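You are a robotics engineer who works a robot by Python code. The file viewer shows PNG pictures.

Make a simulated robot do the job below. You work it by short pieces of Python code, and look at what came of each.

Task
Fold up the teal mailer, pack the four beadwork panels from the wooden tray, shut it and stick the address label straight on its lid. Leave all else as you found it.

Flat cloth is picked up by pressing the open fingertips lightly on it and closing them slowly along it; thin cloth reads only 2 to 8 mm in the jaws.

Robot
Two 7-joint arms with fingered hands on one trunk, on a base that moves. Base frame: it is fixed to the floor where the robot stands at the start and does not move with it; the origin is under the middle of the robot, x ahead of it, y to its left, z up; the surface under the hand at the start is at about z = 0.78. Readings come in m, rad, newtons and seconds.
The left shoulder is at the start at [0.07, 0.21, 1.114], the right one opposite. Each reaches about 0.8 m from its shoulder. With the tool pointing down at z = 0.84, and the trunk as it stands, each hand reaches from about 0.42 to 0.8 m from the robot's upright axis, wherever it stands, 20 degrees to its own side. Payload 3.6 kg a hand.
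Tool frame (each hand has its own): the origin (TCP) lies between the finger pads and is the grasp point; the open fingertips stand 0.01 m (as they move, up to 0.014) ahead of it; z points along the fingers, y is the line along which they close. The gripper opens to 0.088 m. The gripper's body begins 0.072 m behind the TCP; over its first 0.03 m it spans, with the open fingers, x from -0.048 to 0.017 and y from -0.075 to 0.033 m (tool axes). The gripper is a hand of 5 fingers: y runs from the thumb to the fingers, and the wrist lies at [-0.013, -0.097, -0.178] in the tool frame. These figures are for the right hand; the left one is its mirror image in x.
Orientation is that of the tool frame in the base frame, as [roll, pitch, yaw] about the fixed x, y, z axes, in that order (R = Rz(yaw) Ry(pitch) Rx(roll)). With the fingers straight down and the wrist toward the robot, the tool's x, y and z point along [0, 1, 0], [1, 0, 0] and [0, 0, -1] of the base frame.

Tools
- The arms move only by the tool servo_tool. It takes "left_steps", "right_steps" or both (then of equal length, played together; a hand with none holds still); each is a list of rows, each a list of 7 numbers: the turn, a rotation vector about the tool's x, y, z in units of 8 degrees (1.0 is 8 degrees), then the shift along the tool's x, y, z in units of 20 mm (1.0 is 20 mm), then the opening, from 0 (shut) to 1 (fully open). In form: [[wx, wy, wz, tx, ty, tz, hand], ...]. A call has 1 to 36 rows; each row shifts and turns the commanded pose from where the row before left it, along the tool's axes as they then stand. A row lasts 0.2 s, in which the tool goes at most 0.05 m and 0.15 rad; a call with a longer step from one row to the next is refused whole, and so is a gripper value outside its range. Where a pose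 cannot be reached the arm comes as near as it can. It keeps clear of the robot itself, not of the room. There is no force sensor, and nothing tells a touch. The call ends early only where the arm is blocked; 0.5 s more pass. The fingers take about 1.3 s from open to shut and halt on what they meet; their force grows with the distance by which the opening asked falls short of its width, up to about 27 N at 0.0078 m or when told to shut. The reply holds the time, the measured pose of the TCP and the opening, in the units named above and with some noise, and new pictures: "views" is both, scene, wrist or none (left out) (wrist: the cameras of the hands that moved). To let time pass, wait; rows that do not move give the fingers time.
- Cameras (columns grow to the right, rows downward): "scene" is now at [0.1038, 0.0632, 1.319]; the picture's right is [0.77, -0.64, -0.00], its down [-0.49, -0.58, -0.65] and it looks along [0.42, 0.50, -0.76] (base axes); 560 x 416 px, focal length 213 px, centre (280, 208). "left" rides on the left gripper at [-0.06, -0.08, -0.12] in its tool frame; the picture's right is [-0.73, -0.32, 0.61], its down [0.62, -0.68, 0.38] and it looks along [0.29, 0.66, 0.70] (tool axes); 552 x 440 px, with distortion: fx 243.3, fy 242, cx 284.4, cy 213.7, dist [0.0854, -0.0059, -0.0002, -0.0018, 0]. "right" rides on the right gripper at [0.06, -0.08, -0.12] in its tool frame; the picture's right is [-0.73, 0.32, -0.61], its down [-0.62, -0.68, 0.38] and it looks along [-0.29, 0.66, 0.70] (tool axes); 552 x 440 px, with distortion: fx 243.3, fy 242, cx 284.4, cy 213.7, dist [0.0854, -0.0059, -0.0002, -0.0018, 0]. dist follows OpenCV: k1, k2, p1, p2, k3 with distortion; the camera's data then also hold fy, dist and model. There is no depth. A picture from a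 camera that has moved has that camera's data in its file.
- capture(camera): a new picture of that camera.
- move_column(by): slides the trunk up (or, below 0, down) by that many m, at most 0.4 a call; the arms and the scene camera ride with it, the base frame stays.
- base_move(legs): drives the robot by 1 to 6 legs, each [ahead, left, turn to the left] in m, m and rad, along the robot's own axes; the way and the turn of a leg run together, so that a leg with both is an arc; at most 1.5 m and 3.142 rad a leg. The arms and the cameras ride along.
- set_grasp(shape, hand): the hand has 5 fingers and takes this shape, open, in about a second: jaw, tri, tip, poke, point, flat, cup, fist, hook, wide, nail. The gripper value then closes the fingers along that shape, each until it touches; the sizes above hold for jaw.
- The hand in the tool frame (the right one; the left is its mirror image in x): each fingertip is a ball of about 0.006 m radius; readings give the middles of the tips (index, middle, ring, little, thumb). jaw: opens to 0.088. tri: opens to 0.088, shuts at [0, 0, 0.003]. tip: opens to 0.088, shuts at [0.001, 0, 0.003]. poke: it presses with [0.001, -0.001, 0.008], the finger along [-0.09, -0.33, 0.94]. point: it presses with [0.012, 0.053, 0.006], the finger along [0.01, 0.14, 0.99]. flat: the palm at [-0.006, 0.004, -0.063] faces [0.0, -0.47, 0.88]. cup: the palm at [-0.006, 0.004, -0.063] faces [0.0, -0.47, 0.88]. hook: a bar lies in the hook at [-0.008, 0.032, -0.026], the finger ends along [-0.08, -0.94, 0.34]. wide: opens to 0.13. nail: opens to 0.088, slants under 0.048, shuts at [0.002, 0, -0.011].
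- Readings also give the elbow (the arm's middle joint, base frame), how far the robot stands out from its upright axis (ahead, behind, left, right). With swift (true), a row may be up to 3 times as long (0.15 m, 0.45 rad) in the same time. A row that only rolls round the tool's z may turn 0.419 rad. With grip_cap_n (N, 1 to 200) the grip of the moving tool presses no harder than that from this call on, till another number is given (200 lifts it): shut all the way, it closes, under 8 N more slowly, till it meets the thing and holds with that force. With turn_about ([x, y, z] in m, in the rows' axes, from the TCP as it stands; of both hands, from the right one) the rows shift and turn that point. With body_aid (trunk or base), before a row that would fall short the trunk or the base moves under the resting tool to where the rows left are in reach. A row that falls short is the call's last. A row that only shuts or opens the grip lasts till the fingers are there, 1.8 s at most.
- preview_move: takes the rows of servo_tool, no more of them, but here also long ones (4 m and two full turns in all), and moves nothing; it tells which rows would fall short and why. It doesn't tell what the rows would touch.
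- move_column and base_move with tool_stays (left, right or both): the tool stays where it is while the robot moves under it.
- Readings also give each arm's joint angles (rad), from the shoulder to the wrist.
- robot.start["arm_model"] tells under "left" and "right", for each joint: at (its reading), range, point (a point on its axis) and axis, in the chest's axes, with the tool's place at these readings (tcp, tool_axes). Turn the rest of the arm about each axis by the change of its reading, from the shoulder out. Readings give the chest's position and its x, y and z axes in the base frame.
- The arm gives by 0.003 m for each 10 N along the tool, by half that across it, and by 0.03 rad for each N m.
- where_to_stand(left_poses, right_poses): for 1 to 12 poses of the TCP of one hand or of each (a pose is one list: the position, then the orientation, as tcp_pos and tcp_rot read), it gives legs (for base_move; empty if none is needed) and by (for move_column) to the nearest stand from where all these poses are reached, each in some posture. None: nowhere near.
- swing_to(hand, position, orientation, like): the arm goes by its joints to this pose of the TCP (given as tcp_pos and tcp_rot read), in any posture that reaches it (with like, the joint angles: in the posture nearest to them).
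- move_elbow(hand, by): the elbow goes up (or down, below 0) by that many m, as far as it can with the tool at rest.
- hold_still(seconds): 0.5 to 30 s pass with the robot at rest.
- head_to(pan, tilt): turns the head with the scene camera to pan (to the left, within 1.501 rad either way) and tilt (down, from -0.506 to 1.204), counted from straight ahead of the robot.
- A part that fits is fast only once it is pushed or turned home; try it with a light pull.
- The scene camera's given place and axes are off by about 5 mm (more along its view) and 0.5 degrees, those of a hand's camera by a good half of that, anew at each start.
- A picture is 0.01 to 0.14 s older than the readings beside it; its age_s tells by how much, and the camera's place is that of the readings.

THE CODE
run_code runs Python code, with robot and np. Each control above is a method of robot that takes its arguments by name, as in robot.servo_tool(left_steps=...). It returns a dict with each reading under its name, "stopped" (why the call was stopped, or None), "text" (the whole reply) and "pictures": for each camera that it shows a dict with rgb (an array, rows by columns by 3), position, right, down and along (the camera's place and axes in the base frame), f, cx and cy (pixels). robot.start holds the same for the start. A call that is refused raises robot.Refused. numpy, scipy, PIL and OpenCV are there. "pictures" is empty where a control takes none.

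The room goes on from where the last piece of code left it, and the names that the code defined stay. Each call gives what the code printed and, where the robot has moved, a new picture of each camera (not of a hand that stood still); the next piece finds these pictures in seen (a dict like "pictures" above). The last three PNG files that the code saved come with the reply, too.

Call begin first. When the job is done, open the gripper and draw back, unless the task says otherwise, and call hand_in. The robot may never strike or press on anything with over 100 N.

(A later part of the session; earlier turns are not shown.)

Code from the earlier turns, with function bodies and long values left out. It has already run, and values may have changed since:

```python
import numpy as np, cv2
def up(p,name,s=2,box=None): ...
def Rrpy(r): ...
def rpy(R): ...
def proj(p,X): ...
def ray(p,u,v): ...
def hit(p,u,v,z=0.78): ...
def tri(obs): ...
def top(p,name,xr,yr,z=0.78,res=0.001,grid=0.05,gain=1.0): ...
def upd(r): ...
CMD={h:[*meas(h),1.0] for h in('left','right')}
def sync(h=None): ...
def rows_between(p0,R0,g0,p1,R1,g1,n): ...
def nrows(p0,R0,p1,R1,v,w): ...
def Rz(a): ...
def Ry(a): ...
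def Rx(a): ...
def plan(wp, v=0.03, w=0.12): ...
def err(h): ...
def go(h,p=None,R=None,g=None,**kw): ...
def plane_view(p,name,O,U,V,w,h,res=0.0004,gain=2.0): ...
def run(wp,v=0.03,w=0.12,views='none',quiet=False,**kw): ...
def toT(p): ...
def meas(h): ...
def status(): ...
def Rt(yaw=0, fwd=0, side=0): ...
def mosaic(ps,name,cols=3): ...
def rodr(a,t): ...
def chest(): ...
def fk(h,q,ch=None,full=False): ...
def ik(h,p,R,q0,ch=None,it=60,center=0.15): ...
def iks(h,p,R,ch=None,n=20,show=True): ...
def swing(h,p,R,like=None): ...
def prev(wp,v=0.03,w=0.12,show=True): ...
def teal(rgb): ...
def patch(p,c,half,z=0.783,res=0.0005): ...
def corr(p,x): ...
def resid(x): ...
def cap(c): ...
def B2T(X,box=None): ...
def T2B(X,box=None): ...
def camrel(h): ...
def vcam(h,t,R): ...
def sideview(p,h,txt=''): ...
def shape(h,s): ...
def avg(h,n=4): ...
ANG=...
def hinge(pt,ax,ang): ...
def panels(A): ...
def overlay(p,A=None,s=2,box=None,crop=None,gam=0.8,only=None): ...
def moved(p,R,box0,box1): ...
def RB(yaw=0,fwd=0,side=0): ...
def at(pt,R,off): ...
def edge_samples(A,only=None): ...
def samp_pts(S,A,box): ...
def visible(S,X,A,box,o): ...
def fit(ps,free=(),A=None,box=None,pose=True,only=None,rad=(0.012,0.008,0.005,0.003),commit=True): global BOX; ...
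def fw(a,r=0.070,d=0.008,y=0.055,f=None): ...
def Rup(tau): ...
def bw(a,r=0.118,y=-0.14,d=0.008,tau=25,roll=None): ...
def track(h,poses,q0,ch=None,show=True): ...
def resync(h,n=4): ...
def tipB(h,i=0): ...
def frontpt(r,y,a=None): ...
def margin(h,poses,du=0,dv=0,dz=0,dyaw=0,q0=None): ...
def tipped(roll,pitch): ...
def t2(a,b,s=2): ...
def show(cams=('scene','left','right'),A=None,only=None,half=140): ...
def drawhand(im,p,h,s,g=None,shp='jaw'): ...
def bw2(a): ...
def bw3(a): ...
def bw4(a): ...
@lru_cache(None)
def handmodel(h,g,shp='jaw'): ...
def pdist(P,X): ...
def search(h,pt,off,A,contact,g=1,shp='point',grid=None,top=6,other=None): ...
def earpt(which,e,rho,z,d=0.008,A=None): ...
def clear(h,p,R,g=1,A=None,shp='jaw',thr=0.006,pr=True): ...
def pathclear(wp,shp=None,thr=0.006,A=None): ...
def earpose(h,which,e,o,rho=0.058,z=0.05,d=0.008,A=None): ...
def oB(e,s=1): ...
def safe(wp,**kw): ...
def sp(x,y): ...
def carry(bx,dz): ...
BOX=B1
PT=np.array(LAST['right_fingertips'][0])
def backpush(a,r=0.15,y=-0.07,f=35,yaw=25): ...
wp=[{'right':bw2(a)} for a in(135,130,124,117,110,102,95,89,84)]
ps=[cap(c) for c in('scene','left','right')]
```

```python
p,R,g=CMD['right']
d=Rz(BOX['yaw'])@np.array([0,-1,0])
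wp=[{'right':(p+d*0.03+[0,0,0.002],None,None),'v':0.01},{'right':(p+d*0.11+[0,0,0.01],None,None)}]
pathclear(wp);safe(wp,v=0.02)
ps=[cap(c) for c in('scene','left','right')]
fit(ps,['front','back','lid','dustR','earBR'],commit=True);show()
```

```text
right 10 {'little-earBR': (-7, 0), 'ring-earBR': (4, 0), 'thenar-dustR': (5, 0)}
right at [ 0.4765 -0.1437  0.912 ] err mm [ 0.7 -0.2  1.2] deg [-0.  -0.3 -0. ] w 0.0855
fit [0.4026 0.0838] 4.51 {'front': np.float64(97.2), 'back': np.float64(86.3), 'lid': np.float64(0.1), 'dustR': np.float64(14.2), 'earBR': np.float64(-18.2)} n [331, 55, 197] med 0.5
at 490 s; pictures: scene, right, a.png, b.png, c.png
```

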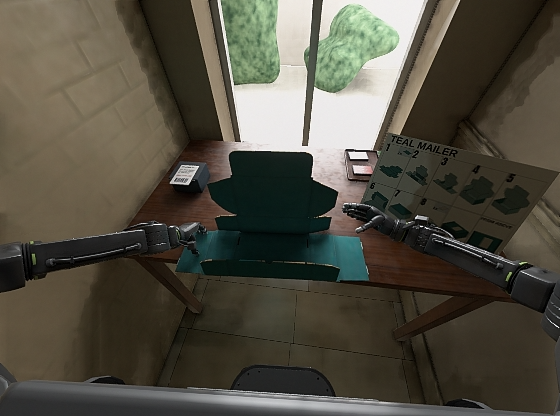

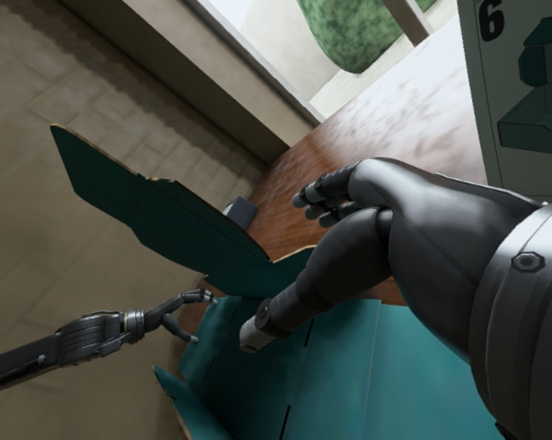

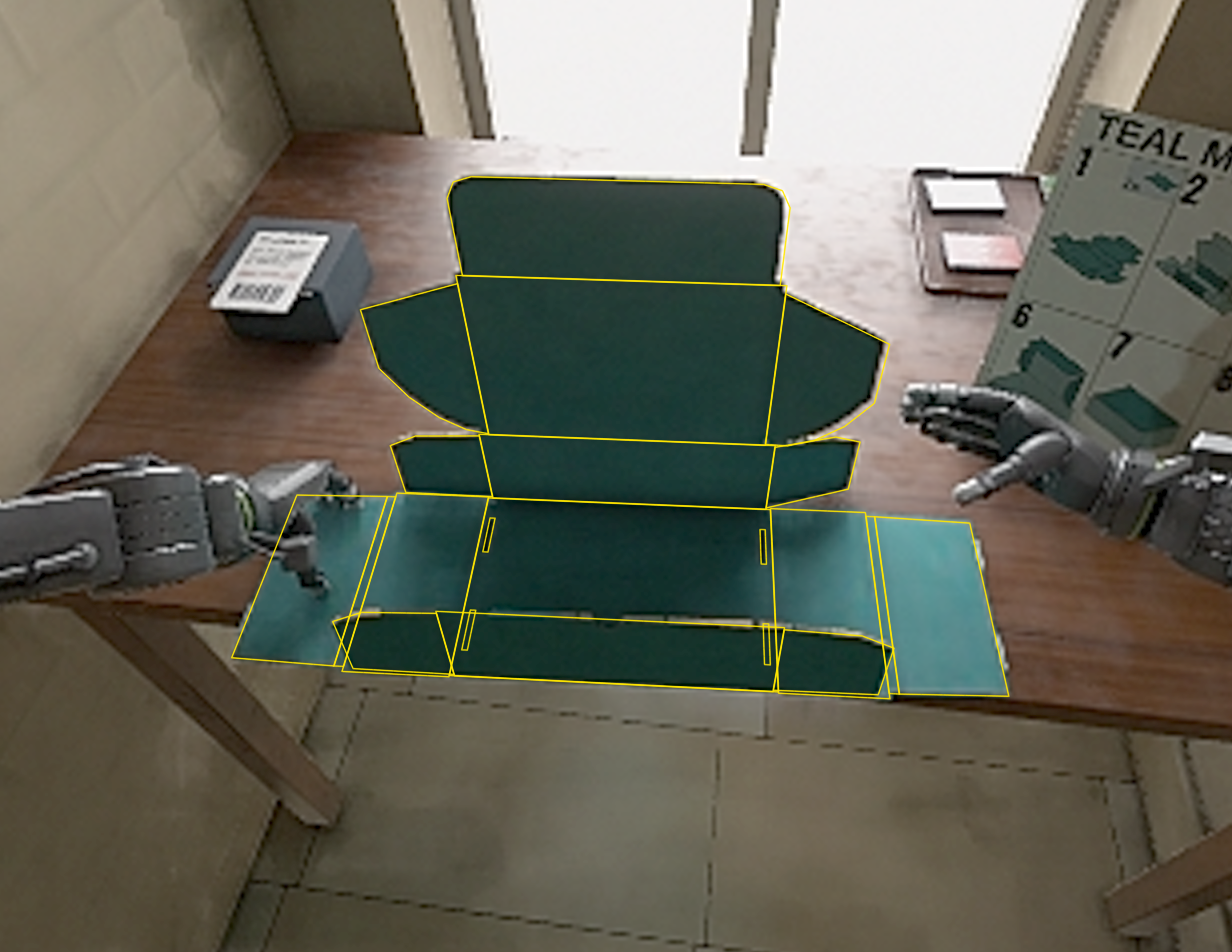

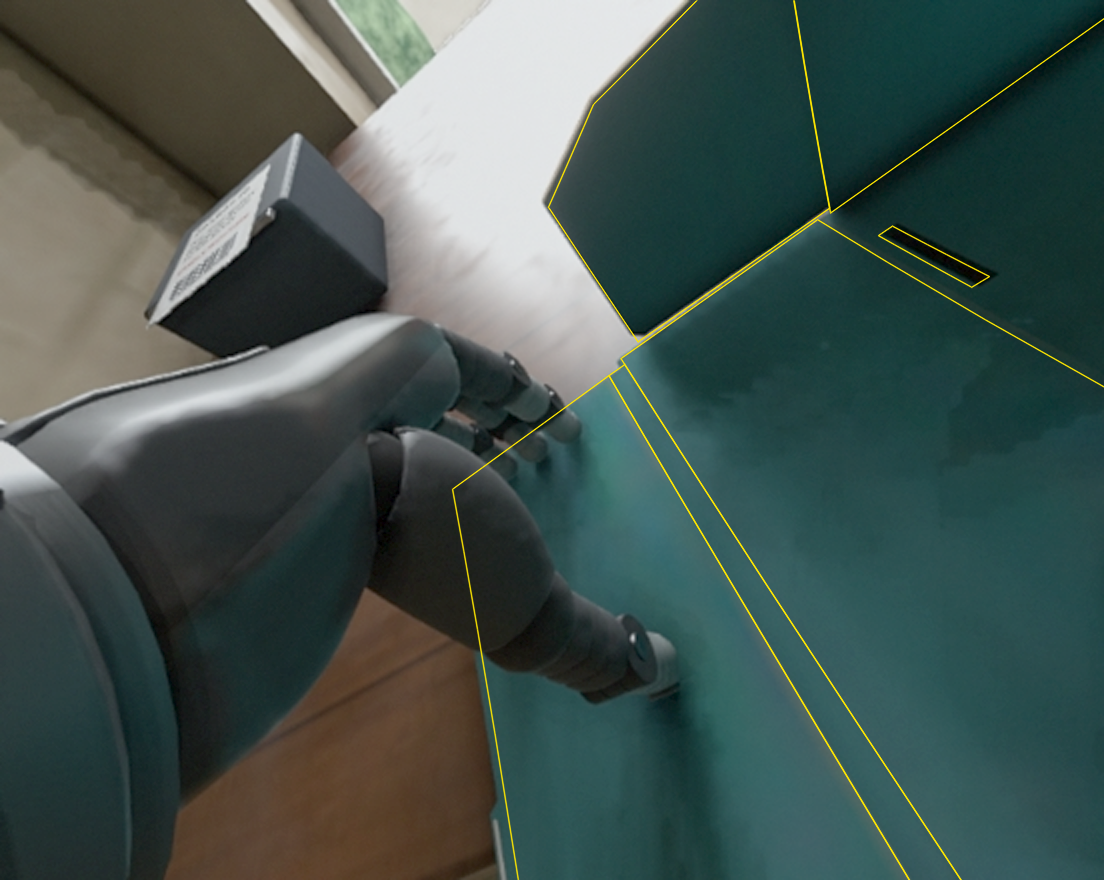

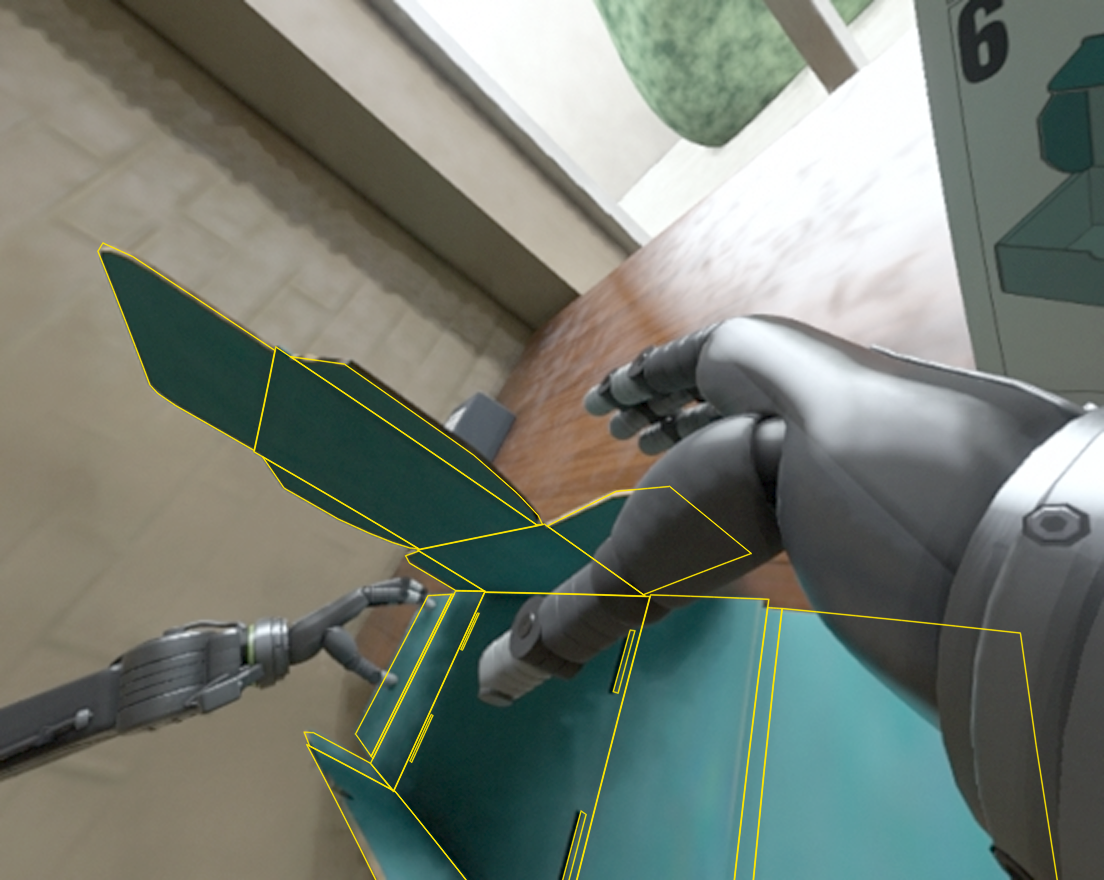

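```python
pL,RL,_=CMD['left']
Rh=RB(-75,-1)
wpL=[{'left':(pL+[0,0,0.03],None,None),'v':0.01},{'left':(B2T([-0.01,0.255,0.06]),RB(-55,0),None)},{'left':(B2T([-0.015,0.16,0.05]),Rh,None)},{'left':(B2T([-0.018,0.05,0.035]),Rh,1.0)},{'left':(B2T([-0.018,0.05,0.005]),Rh,None),'v':0.005}]
pathclear(wpL);print(prev(wpL))
for e in(-25,-18,0,20,40,60,80,100,115,125):
    p,R,_=earpose('right','earBR',e,oB(e));print(e,np.round(T2B(p),3),end='');clear('right',p,R,1,{'earBR':max(e,-18)},'point',0.008)
print()
for e in(-8,0,20,40,60,80,100,115,125):
    p,R,_=earpose('right','earFR',e,(65,22,0),A={'front':93});print(e,np.round(T2B(p),3),end='');clear('right',p,R,1,{'earFR':max(e,0),'earBR':85,'front':93},'point',0.008)
print(margin('right',[earpose('right','earBR',e,oB(e)) for e in(-25,0,20,40,60,80,100,125)]))
```

```text
left 33 {'middle-base': (-7, 32), 'index-base': (-7, 32), 'thumb-base': (-6, 32), 'middle-table': (-5, 32), 'ring-base': (-5, 32), 'index-table': (-4, 32), 'thumb-table': (-3, 32), 'ring-table': (-2, 32), 'middle-inL': (1, 0), 'ring-inL': (2, 0), 'thumb-inL': (3, 0), 'index-inL': (4, 0)}
True
-25 [ 0.14  -0.212  0.023]    {'index-earBR': 6, 'thumb-earBR': 7}
-18 [ 0.134 -0.216  0.024]    {'index-earBR': -1, 'thumb-earBR': 7}
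0 [ 0.114 -0.222  0.025]    {'index-earBR': 0}
20 [ 0.088 -0.224  0.026]    {'index-earBR': 0}
40 [ 0.061 -0.218  0.027]    {'index-earBR': 0}
60 [ 0.038 -0.205  0.028]    {'index-earBR': 0}
80 [ 0.02  -0.186  0.029]    {'index-earBR': 0}
100 [ 0.013 -0.166  0.032]    {'index-earBR': 0}
115 [ 0.012 -0.151  0.034]    {'index-earBR': 0}
125 [ 0.013 -0.142  0.035]    {'index-earBR': 1}

-8 [-0.107 -0.227  0.033]    {}
0 [-0.099 -0.229  0.033]    {'index-earFR': 1}
20 [-0.078 -0.228  0.032]    {'index-earFR': 1}
40 [-0.059 -0.221  0.031]    {'index-earFR': 1}
60 [-0.044 -0.207  0.03 ]    {'index-earFR': 1}
80 [-0.035 -0.189  0.029]    {'index-earFR': 0}
100 [-0.032 -0.169  0.029]    {'index-earFR': 0}
115 [-0.035 -0.154  0.029]    {'index-earFR': 0}
125 [-0.039 -0.144  0.029]    {'index-earFR': 0}
([-0.11, -0.08, -0.06, -0.47, -0.46, -0.48, -0.48, -0.48], array([ 1.06, -0.4 , -1.55,  0.03, -0.05,  1.41,  0.9 ]))
at 490 s; pictures: scene
```

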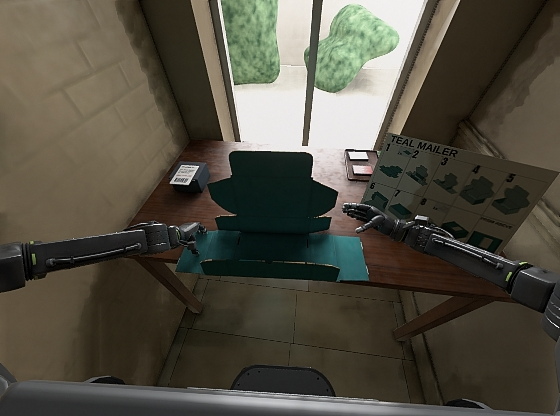

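```python
CARD=np.array([[0.595,-0.203,0.78],[0.45,-0.59,0.78],[0.575,-0.63,1.05],[0.72,-0.236,1.05]])
WR={'right':np.array([-0.013,-0.097,-0.178]),'left':np.array([0.013,-0.097,-0.178])}
CAMO={'right':np.array([0.06,-0.08,-0.12]),'left':np.array([-0.06,-0.08,-0.12])}
def carddist(h,p,R):
    X=np.array([p+R@WR[h],p+R@CAMO[h],p+R@(WR[h]*0.6)])
    return float((pdist(CARD,X)-[0.045,0.025,0.04]).min())
grid=[(y,f,s) for y in range(30,111,10) for f in range(0,71,10) for s in range(-40,41,10)]
for e,ec in[(-27,-18),(-18,-18),(0,0),(30,30)]:
  for rho,z in[(0.066,0.05)]:
    pt=B2T(earpt('earBR',e,rho,z))
    c=search('right',pt,PT,{'earBR':ec},('index','earBR'),grid=grid)
    res=[]
    for o,cc in zip(grid,c):
        R=Rt(*o);p=at(pt,R,PT)
        res.append((min(cc,0.0105),carddist('right',p,R),o))
    res=[r for r in res if r[0]>0.008 and r[1]>0.035]
    res.sort(key=lambda r:(r[2][0],-r[0]))
    print(e,rho,z,len(res),[(round(a*1000),round(b*1000),o) for a,b,o in res[:30]])
```

```text
-27 0.066 0.05 397 [(10, 212, (30, 0, -40)), (10, 202, (30, 0, -30)), (10, 191, (30, 0, -20)), (10, 178, (30, 0, -10)), (10, 164, (30, 0, 0)), (10, 149, (30, 0, 10)), (10, 134, (30, 0, 20)), (10, 119, (30, 0, 30)), (10, 104, (30, 0, 40)), (10, 203, (30, 10, -40)), (10, 195, (30, 10, -30)), (10, 186, (30, 10, -20)), (10, 176, (30, 10, -10)), (10, 164, (30, 10, 0)), (10, 152, (30, 10, 10)), (10, 140, (30, 10, 20)), (10, 128, (30, 10, 30)), (10, 116, (30, 10, 40)), (10, 191, (30, 20, -40)), (10, 185, (30, 20, -30)), (10, 178, (30, 20, -20)), (10, 170, (30, 20, -10)), (10, 161, (30, 20, 0)), (10, 153, (30, 20, 10)), (10, 143, (30, 20, 20)), (10, 135, (30, 20, 30)), (10, 126, (30, 20, 40)), (10, 176, (30, 30, -40)), (10, 171, (30, 30, -30)), (10, 166, (30, 30, -20))]
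-18 0.066 0.05 406 [(10, 217, (30, 0, -40)), (10, 207, (30, 0, -30)), (10, 196, (30, 0, -20)), (10, 184, (30, 0, -10)), (10, 170, (30, 0, 0)), (10, 155, (30, 0, 10)), (10, 140, (30, 0, 20)), (10, 125, (30, 0, 30)), (10, 110, (30, 0, 40)), (10, 208, (30, 10, -40)), (10, 201, (30, 10, -30)), (10, 192, (30, 10, -20)), (10, 181, (30, 10, -10)), (10, 170, (30, 10, 0)), (10, 158, (30, 10, 10)), (10, 146, (30, 10, 20)), (10, 134, (30, 10, 30)), (10, 122, (30, 10, 40)), (10, 197, (30, 20, -40)), (10, 191, (30, 20, -30)), (10, 184, (30, 20, -20)), (10, 176, (30, 20, -10)), (10, 167, (30, 20, 0)), (10, 158, (30, 20, 10)), (10, 149, (30, 20, 20)), (10, 140, (30, 20, 30)), (10, 132, (30, 20, 40)), (10, 181, (30, 30, -40)), (10, 177, (30, 30, -30)), (10, 172, (30, 30, -20))]
0 0.066 0.05 434 [(10, 230, (30, 0, -40)), (10, 221, (30, 0, -30)), (10, 211, (30, 0, -20)), (10, 198, (30, 0, -10)), (10, 184, (30, 0, 0)), (10, 170, (30, 0, 10)), (10, 155, (30, 0, 20)), (10, 139, (30, 0, 30)), (10, 124, (30, 0, 40)), (10, 223, (30, 10, -40)), (10, 215, (30, 10, -30)), (10, 206, (30, 10, -20)), (10, 196, (30, 10, -10)), (10, 185, (30, 10, 0)), (10, 173, (30, 10, 10)), (10, 161, (30, 10, 20)), (10, 148, (30, 10, 30)), (10, 136, (30, 10, 40)), (10, 211, (30, 20, -40)), (10, 205, (30, 20, -30)), (10, 198, (30, 20, -20)), (10, 190, (30, 20, -10)), (10, 182, (30, 20, 0)), (10, 173, (30, 20, 10)), (10, 164, (30, 20, 20)), (10, 155, (30, 20, 30)), (10, 147, (30, 20, 40)), (10, 196, (30, 30, -40)), (10, 192, (30, 30, -30)), (10, 187, (30, 30, -20))]
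30 0.066 0.05 492 [(10, 260, (30, 0, -40)), (10, 252, (30, 0, -30)), (10, 241, (30, 0, -20)), (10, 229, (30, 0, -10)), (10, 215, (30, 0, 0)), (10, 200, (30, 0, 10)), (10, 185, (30, 0, 20)), (10, 170, (30, 0, 30)), (10, 155, (30, 0, 40)), (10, 253, (30, 10, -40)), (10, 246, (30, 10, -30)), (10, 237, (30, 10, -20)), (10, 227, (30, 10, -10)), (10, 215, (30, 10, 0)), (10, 203, (30, 10, 10)), (10, 191, (30, 10, 20)), (10, 179, (30, 10, 30)), (10, 167, (30, 10, 40)), (10, 242, (30, 20, -40)), (10, 236, (30, 20, -30)), (10, 229, (30, 20, -20)), (10, 221, (30, 20, -10)), (10, 212, (30, 20, 0)), (10, 204, (30, 20, 10)), (10, 194, (30, 20, 20)), (10, 186, (30, 20, 30)), (10, 177, (30, 20, 40)), (10, 228, (30, 30, -40)), (10, 223, (30, 30, -30)), (10, 218, (30, 30, -20))]
at 490 s; pictures: none, as the robot has not moved
```

```python
for e,ec in[(-27,-18),(-18,-18),(0,0),(30,30),(60,60)]:
  for rho,z in[(0.066,0.052)]:
    pt=earpt('earBR',e,rho,z)
    c=search('right',pt,PT,{'earBR':ec},('index','earBR'),grid=grid)
    res=[]
    for o,cc in zip(grid,c):
        R=RB(*o);p=at(B2T(pt),R,PT)
        res.append((min(cc,0.0125),carddist('right',p,R),o))
    res=[r for r in res if r[0]>0.008 and r[1]>0.035]
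    res.sort(key=lambda r:(r[2][0],-r[0]))
    print(e,rho,z,len(res),[(round(a*1000),round(b*1000),o) for a,b,o in res[:30]])
```

```text
-27 0.066 0.052 8 [(8, 135, (30, 30, 20)), (8, 141, (30, 30, 10)), (8, 130, (30, 30, 30)), (10, 41, (100, 0, 0)), (11, 42, (110, 0, -10)), (10, 37, (110, 10, -30)), (9, 52, (110, 0, -20)), (9, 43, (110, 10, -40))]
-18 0.066 0.052 59 [(11, 100, (30, 0, 40)), (11, 116, (30, 0, 30)), (10, 132, (30, 0, 20)), (9, 148, (30, 0, 10)), (9, 163, (30, 0, 0)), (8, 112, (30, 10, 40)), (11, 112, (40, 0, 20)), (11, 95, (40, 0, 30)), (10, 86, (40, 10, 40)), (10, 70, (40, 0, 40)), (10, 129, (40, 0, 10)), (10, 102, (40, 10, 30)), (9, 146, (40, 0, 0)), (9, 116, (40, 10, 20)), (8, 162, (40, 0, -10)), (11, 78, (50, 10, 30)), (11, 111, (50, 0, 10)), (11, 53, (50, 10, 40)), (11, 93, (50, 0, 20)), (10, 66, (50, 20, 40)), (10, 94, (50, 10, 20)), (10, 69, (50, 0, 30)), (10, 40, (50, 0, 40)), (9, 129, (50, 0, 0)), (9, 84, (50, 20, 30)), (8, 109, (50, 10, 10)), (11, 51, (60, 20, 30)), (10, 73, (60, 10, 20)), (10, 92, (60, 0, 10)), (10, 47, (60, 10, 30))]
0 0.066 0.052 108 [(11, 127, (30, 10, 40)), (11, 139, (30, 10, 30)), (11, 147, (30, 0, 20)), (11, 163, (30, 0, 10)), (10, 131, (30, 0, 30)), (10, 115, (30, 0, 40)), (10, 152, (30, 10, 20)), (9, 137, (30, 20, 40)), (9, 178, (30, 0, 0)), (8, 146, (30, 20, 30)), (8, 165, (30, 10, 10)), (11, 113, (40, 20, 40)), (11, 131, (40, 10, 20)), (11, 144, (40, 0, 10)), (10, 117, (40, 10, 30)), (10, 101, (40, 10, 40)), (10, 123, (40, 20, 30)), (10, 127, (40, 0, 20)), (10, 161, (40, 0, 0)), (10, 84, (40, 0, 40)), (9, 110, (40, 0, 30)), (9, 122, (40, 30, 40)), (9, 145, (40, 10, 10)), (9, 132, (40, 20, 20)), (8, 127, (40, 30, 30)), (12, 94, (50, 30, 40)), (12, 81, (50, 20, 40)), (11, 99, (50, 20, 30)), (10, 68, (50, 10, 40)), (10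, 109, (50, 20, 20))]
30 0.066 0.052 225 [(12, 187, (30, 40, 40)), (12, 181, (30, 30, 30)), (12, 177, (30, 30, 40)), (12, 176, (30, 20, 30)), (12, 168, (30, 20, 40)), (12, 186, (30, 20, 20)), (11, 146, (30, 0, 40)), (11, 157, (30, 10, 40)), (11, 187, (30, 40, 30)), (11, 170, (30, 10, 30)), (11, 186, (30, 30, 20)), (10, 161, (30, 0, 30)), (10, 183, (30, 10, 20)), (10, 195, (30, 10, 10)), (10, 195, (30, 20, 10)), (10, 177, (30, 0, 20)), (9, 209, (30, 0, 0)), (9, 193, (30, 0, 10)), (9, 188, (30, 40, 20)), (9, 208, (30, 10, 0)), (9, 192, (30, 30, 10)), (8, 223, (30, 0, -10)), (12, 163, (40, 30, 20)), (12, 163, (40, 40, 30)), (12, 162, (40, 40, 40)), (12, 163, (40, 20, 20)), (12, 157, (40, 30, 30)), (12, 153, (40, 30, 40)), (12, 153, (40, 20, 30)), (12, 144, (40, 20, 40))]
60 0.066 0.052 289 [(12, 230, (30, 30, 0)), (12, 235, (30, 20, 0)), (12, 239, (30, 10, 0)), (12, 224, (30, 0, 10)), (12, 226, (30, 10, 10)), (12, 226, (30, 20, 10)), (12, 224, (30, 30, 10)), (12, 208, (30, 0, 20)), (12, 214, (30, 10, 20)), (12, 177, (30, 0, 40)), (12, 216, (30, 20, 20)), (12, 192, (30, 0, 30)), (12, 218, (30, 30, 20)), (12, 201, (30, 10, 30)), (12, 188, (30, 10, 40)), (12, 207, (30, 20, 30)), (12, 220, (30, 40, 30)), (12, 214, (30, 30, 30)), (12, 199, (30, 20, 40)), (12, 220, (30, 40, 40)), (12, 209, (30, 30, 40)), (11, 240, (30, 0, 0)), (10, 221, (30, 40, 20)), (10, 236, (30, 30, -10)), (10, 244, (30, 20, -10)), (10, 251, (30, 10, -10)), (9, 254, (30, 0, -10)), (9, 222, (30, 40, 10)), (8, 241, (30, 30, -20)), (12, 213, (40, 30, -10))]
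at 490 s; pictures: none, as the robot has not moved
```

```python
safe(wpL)
def oB2(e,s=1): return (s*np.interp(e,[0,60,125],[50,55,55]),np.interp(e,[-18,30,60],[10,20,22]),s*np.interp(e,[0,30,70],[25,15,0]))
def ebr(e,rho=None,z=0.052,h='right',which='earBR'):
    rho=np.interp(e,[-18,40],[0.067,0.062]) if rho is None else rho
    return earpose(h,which,e,oB2(e,1 if h=='right' else -1),rho=rho,z=z)
shape('right','point')
pre=ebr(-24,0.115,0.06)
wpR=[{'right':(pre[0]+[0,-0.01,0.05],pre[1],None)},{'right':pre},{'right':ebr(-24),'v':0.015}]
pathclear(wpR,thr=0.01);print(prev(wpR,w=0.14))
wp2=[{'right':ebr(e)} for e in list(range(-14,121,10))]
print(prev(wpR+wp2))
for e in range(-14,127,20):
    p,R,_=ebr(e);print(e,np.round(T2B(p),3),round(carddist('right',p,R),3),end='');clear('right',p,R,1,{'earBR':e},'point',0.008)
print(margin('right',[w['right'] for w in wpR+wp2]))
```

```text
left at [0.3818 0.1335 0.7907] err mm [1.1 1.4 5.7] deg [-1.1 -0.9  0. ] w 0.0851
right 19 {'index-earBR': (5, 18), 'thumb-earBR': (5, 18)}
True
True
-14 [ 0.079 -0.228  0.039] 0.09    {'index-earBR': -1}
6 [ 0.056 -0.229  0.037] 0.11    {'index-earBR': 0}
26 [ 0.038 -0.225  0.036] 0.135    {'index-earBR': 0}
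46 [ 0.023 -0.215  0.036] 0.158    {'index-earBR': 0}
66 [ 0.012 -0.201  0.037] 0.181    {'index-earBR': 0}
86 [ 0.004 -0.181  0.038] 0.197    {'index-earBR': 0}
106 [ 0.004 -0.159  0.038] 0.205    {'index-earBR': 0}
126 [ 0.011 -0.138  0.038] 0.207    {'index-earBR': 1}
([0.52, 0.52, 0.69, 0.72, 0.77, 0.84, 0.91, 0.99, 0.94, 0.88, 0.82, 0.76, 0.72, 0.7, 0.67, 0.65, 0.64], array([ 1.2 ,  0.91, -1.92,  1.82, -0.44, -0.1 ,  1.64]))
at 498 s; pictures: scene, right, left
```

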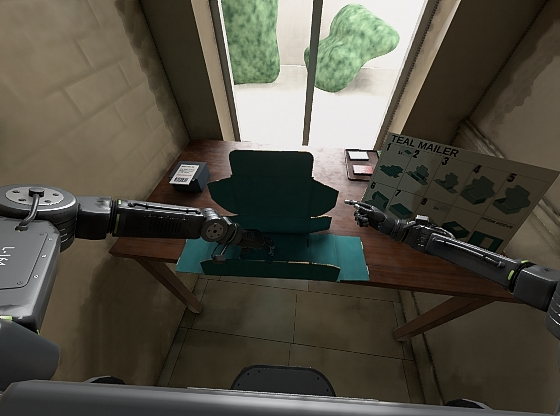

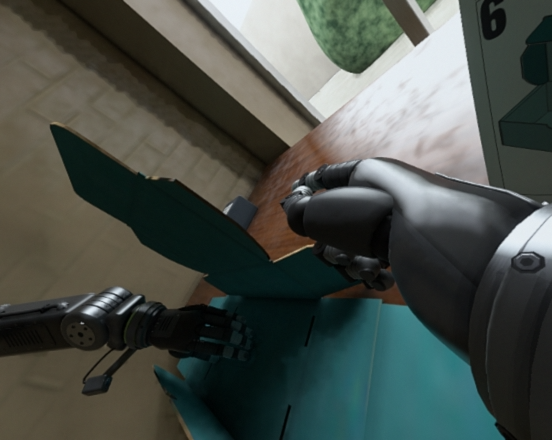

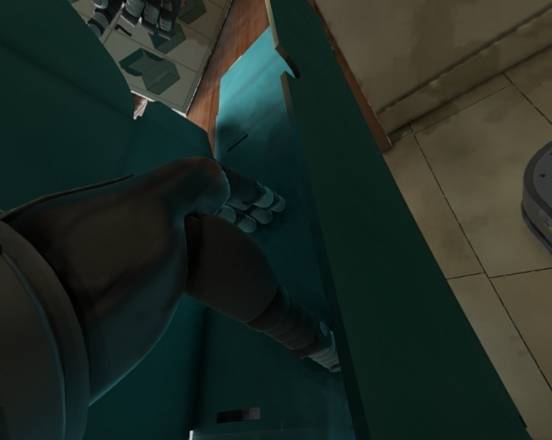

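```python
ps=[cap(c) for c in('scene','left','right')]
fit(ps,['front','back','lid','dustR','earBR'],commit=True)
pre=ebr(-24,0.115,0.06)
wpR=[{'right':(pre[0]+[0,-0.01,0.05],pre[1],None)},{'right':pre},{'right':ebr(-24),'v':0.012}]
safe(wpR,w=0.14);show()
```

```text
fit [0.4004 0.0851] 4.51 {'front': np.float64(97.9), 'back': np.float64(85.6), 'lid': np.float64(0.6), 'dustR': np.float64(14.3), 'earBR': np.float64(-17.7)} n [269, 99, 191] med 0.55
right at [ 0.5089 -0.1317  0.8175] err mm [ 1.1 -1.1 -1.2] deg [-0.   0.1  0. ] w 0.0003
at 502 s; pictures: scene, right, a.png, b.png, c.png
```

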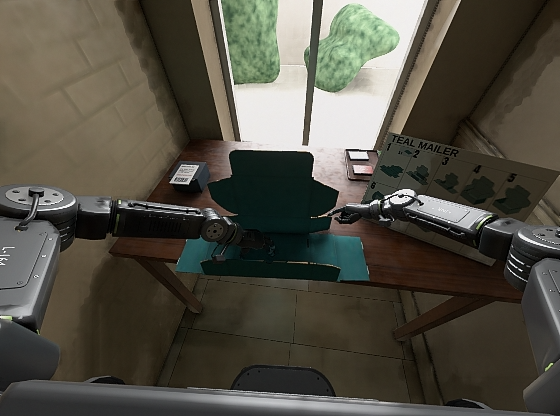

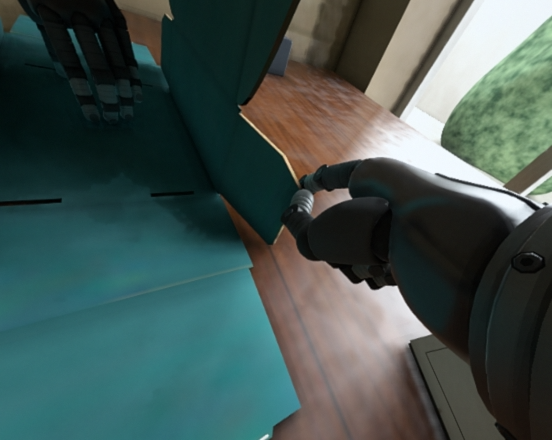

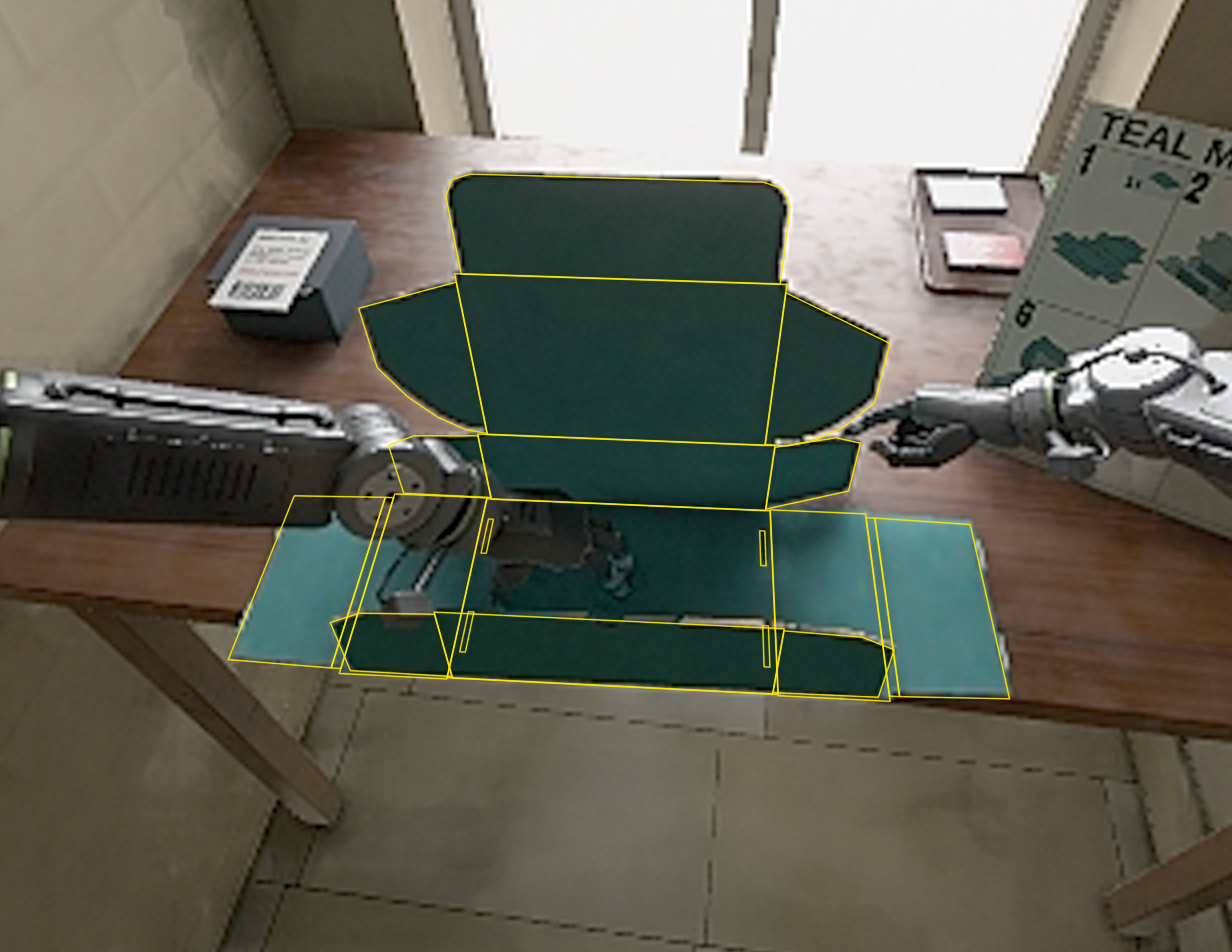

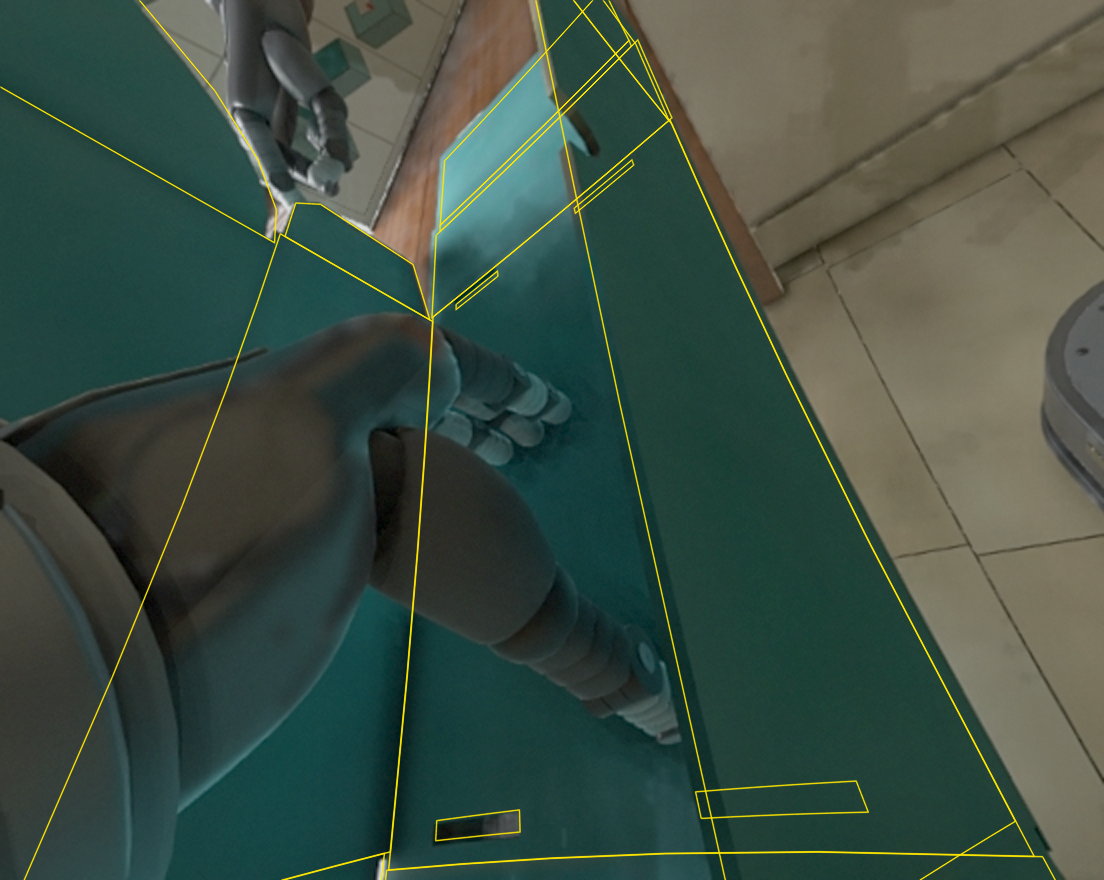

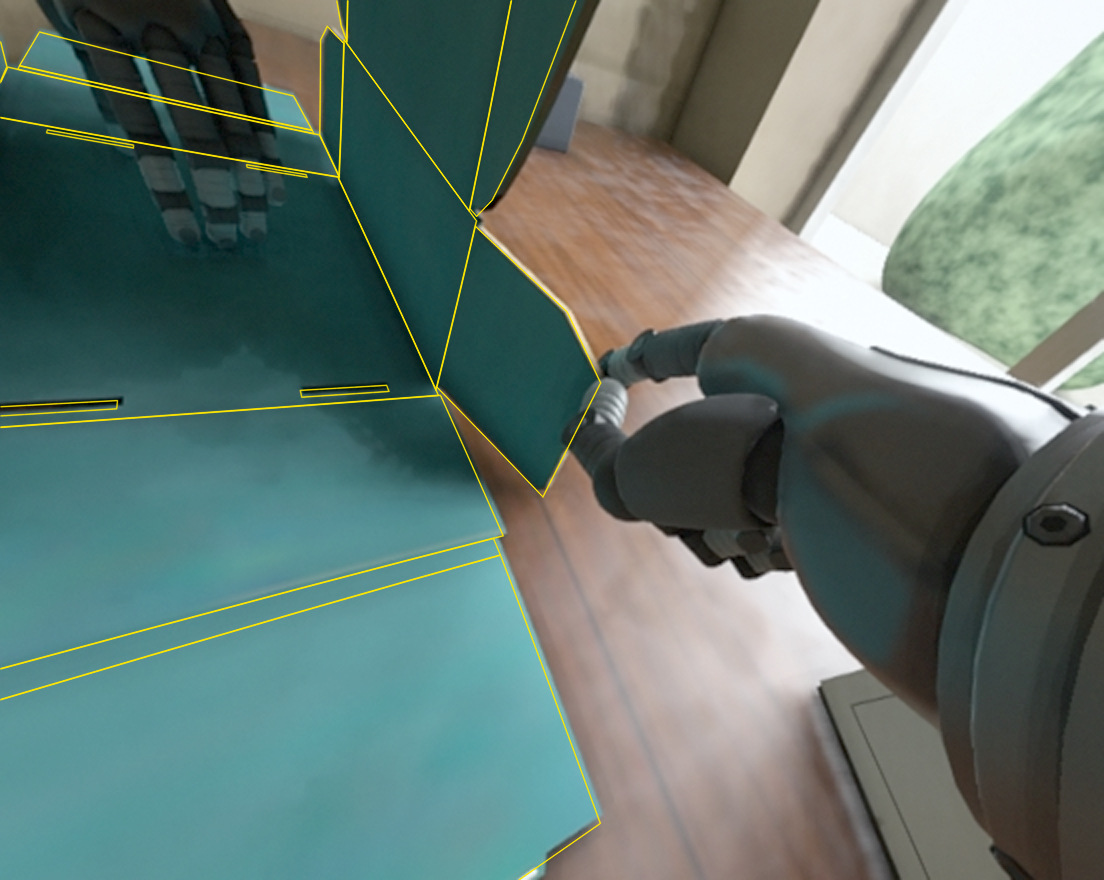

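```python
wp=[{'right':ebr(e)} for e in(-16,-8,0,10,20,30,40,50)]
safe(wp,v=0.02,w=0.12)
ANG['earBR']=48
ps=[cap(c) for c in('scene','left','right')]
fit(ps,['front','back','lid','earBR'],commit=True);show()
```

```text
right at [ 0.4396 -0.1265  0.8149] err mm [ 1.6 -1.3 -1.8] deg [ 0.  -0.1 -0.4] w 0.0807
fit [0.4004 0.0852] 4.6 {'front': np.float64(97.7), 'back': np.float64(92.7), 'lid': np.float64(0.4), 'earBR': np.float64(40.7)} n [271, 101, 171] med 0.57
at 504 s; pictures: scene, right, a.png, b.png, c.png
```

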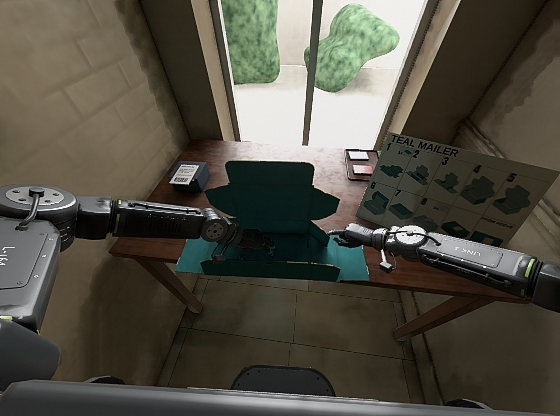

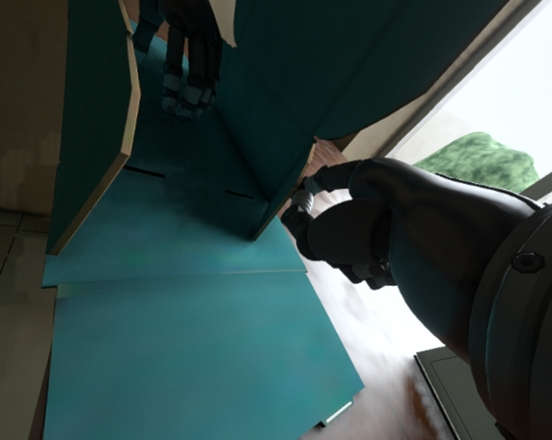

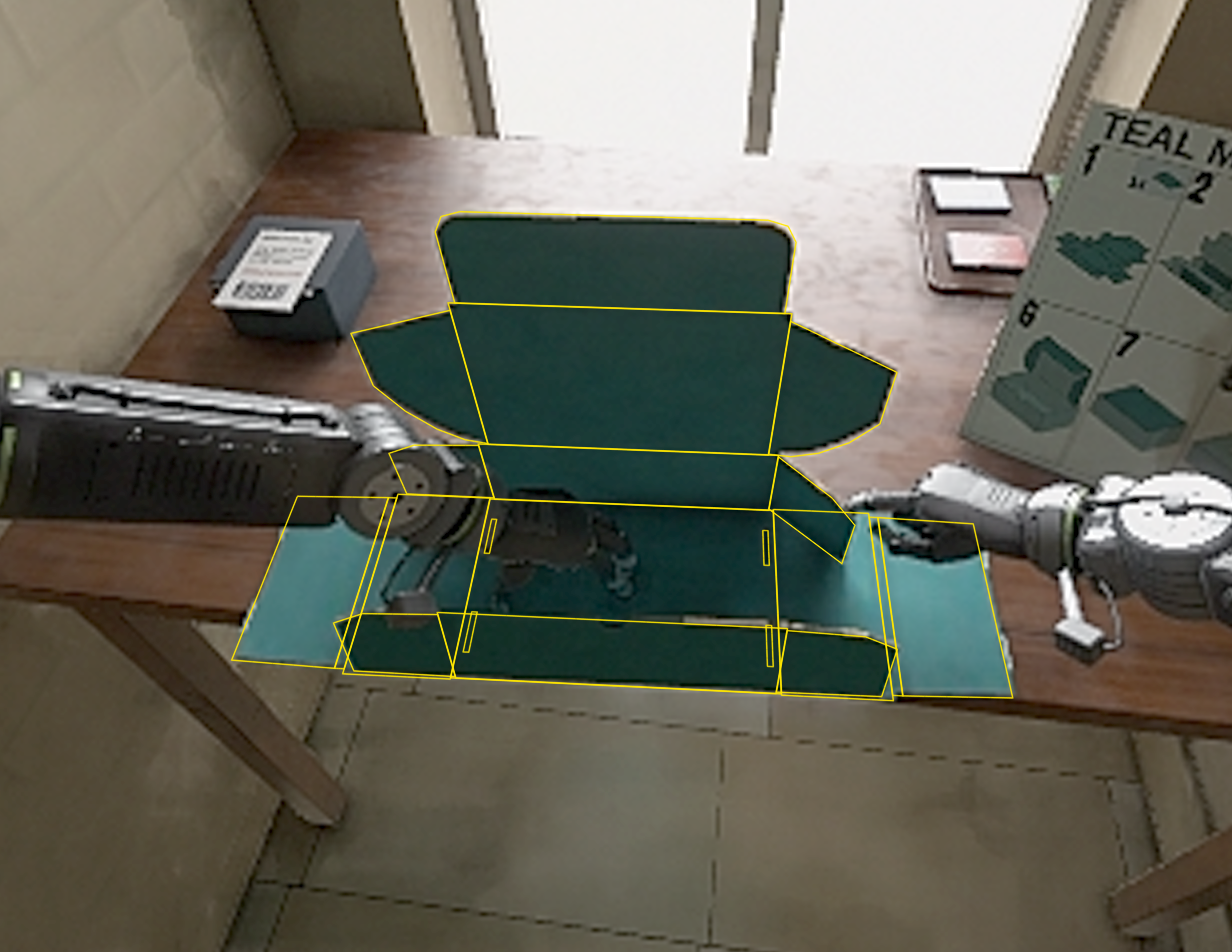

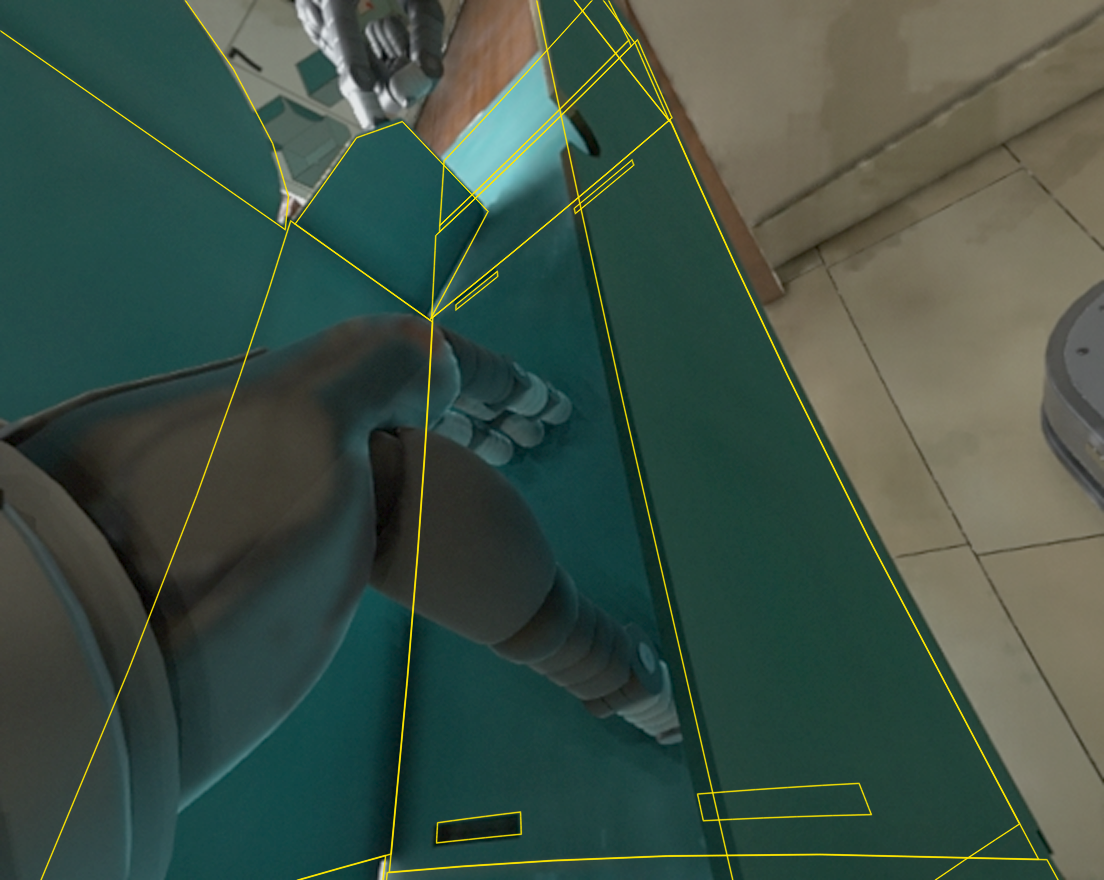

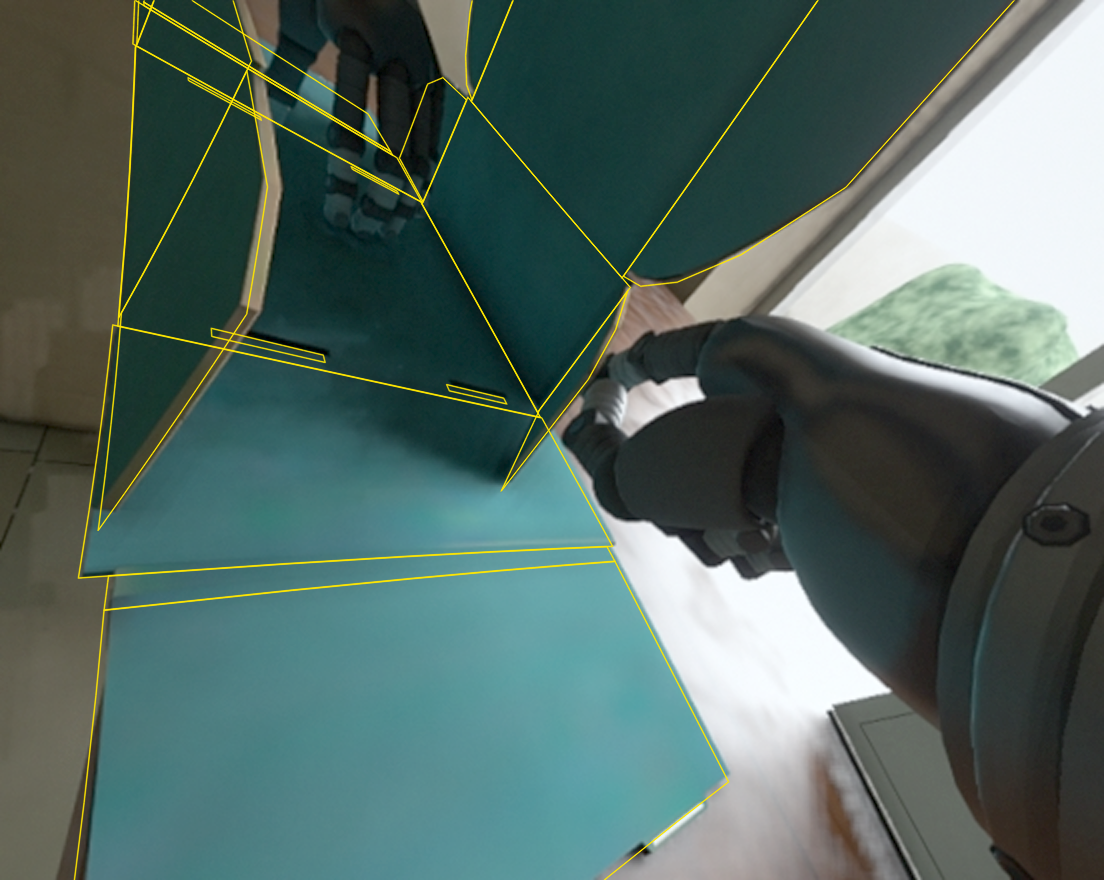

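```python
ANG['back']=90
wp=[{'right':ebr(e)} for e in(54,62,70,80,90,100)]
safe(wp,v=0.02,w=0.12)
ANG['earBR']=97
ps=[cap(c) for c in('scene','left','right')]
a,b=fit(ps,['front','back','lid','earBR'],commit=False)
if abs(a['earBR']-98)<8 and abs(a['back']-90)<6:
    safe([{'right':ebr(e)} for e in(110,120,128)],v=0.02)
    ANG['earBR']=126
    ps=[cap(c) for c in('scene','left','right')]
    fit(ps,['front','back','lid','earBR'],commit=True)
show()
```

```text
right at [ 0.414  -0.081   0.8123] err mm [ 0.6 -1.2 -1.9] deg [ 0.2 -0.2 -0.1] w 0.0001
fit [0.4012 0.0849] 4.7 {'front': np.float64(97.1), 'back': np.float64(90.6), 'lid': np.float64(2.4), 'earBR': np.float64(95.4)} n [263, 67, 126] med 0.43
right at [ 0.4202 -0.0519  0.813 ] err mm [ 0.5 -1.7 -1.2] deg [ 0.2 -0.2 -0.1] w 0.0805
fit [0.4012 0.0849] 4.69 {'front': np.float64(97.3), 'back': np.float64(89.6), 'lid': np.float64(1.2), 'earBR': np.float64(123.4)} n [263, 74, 131] med 0.45
at 507 s; pictures: scene, right, a.png, b.png, c.png
```

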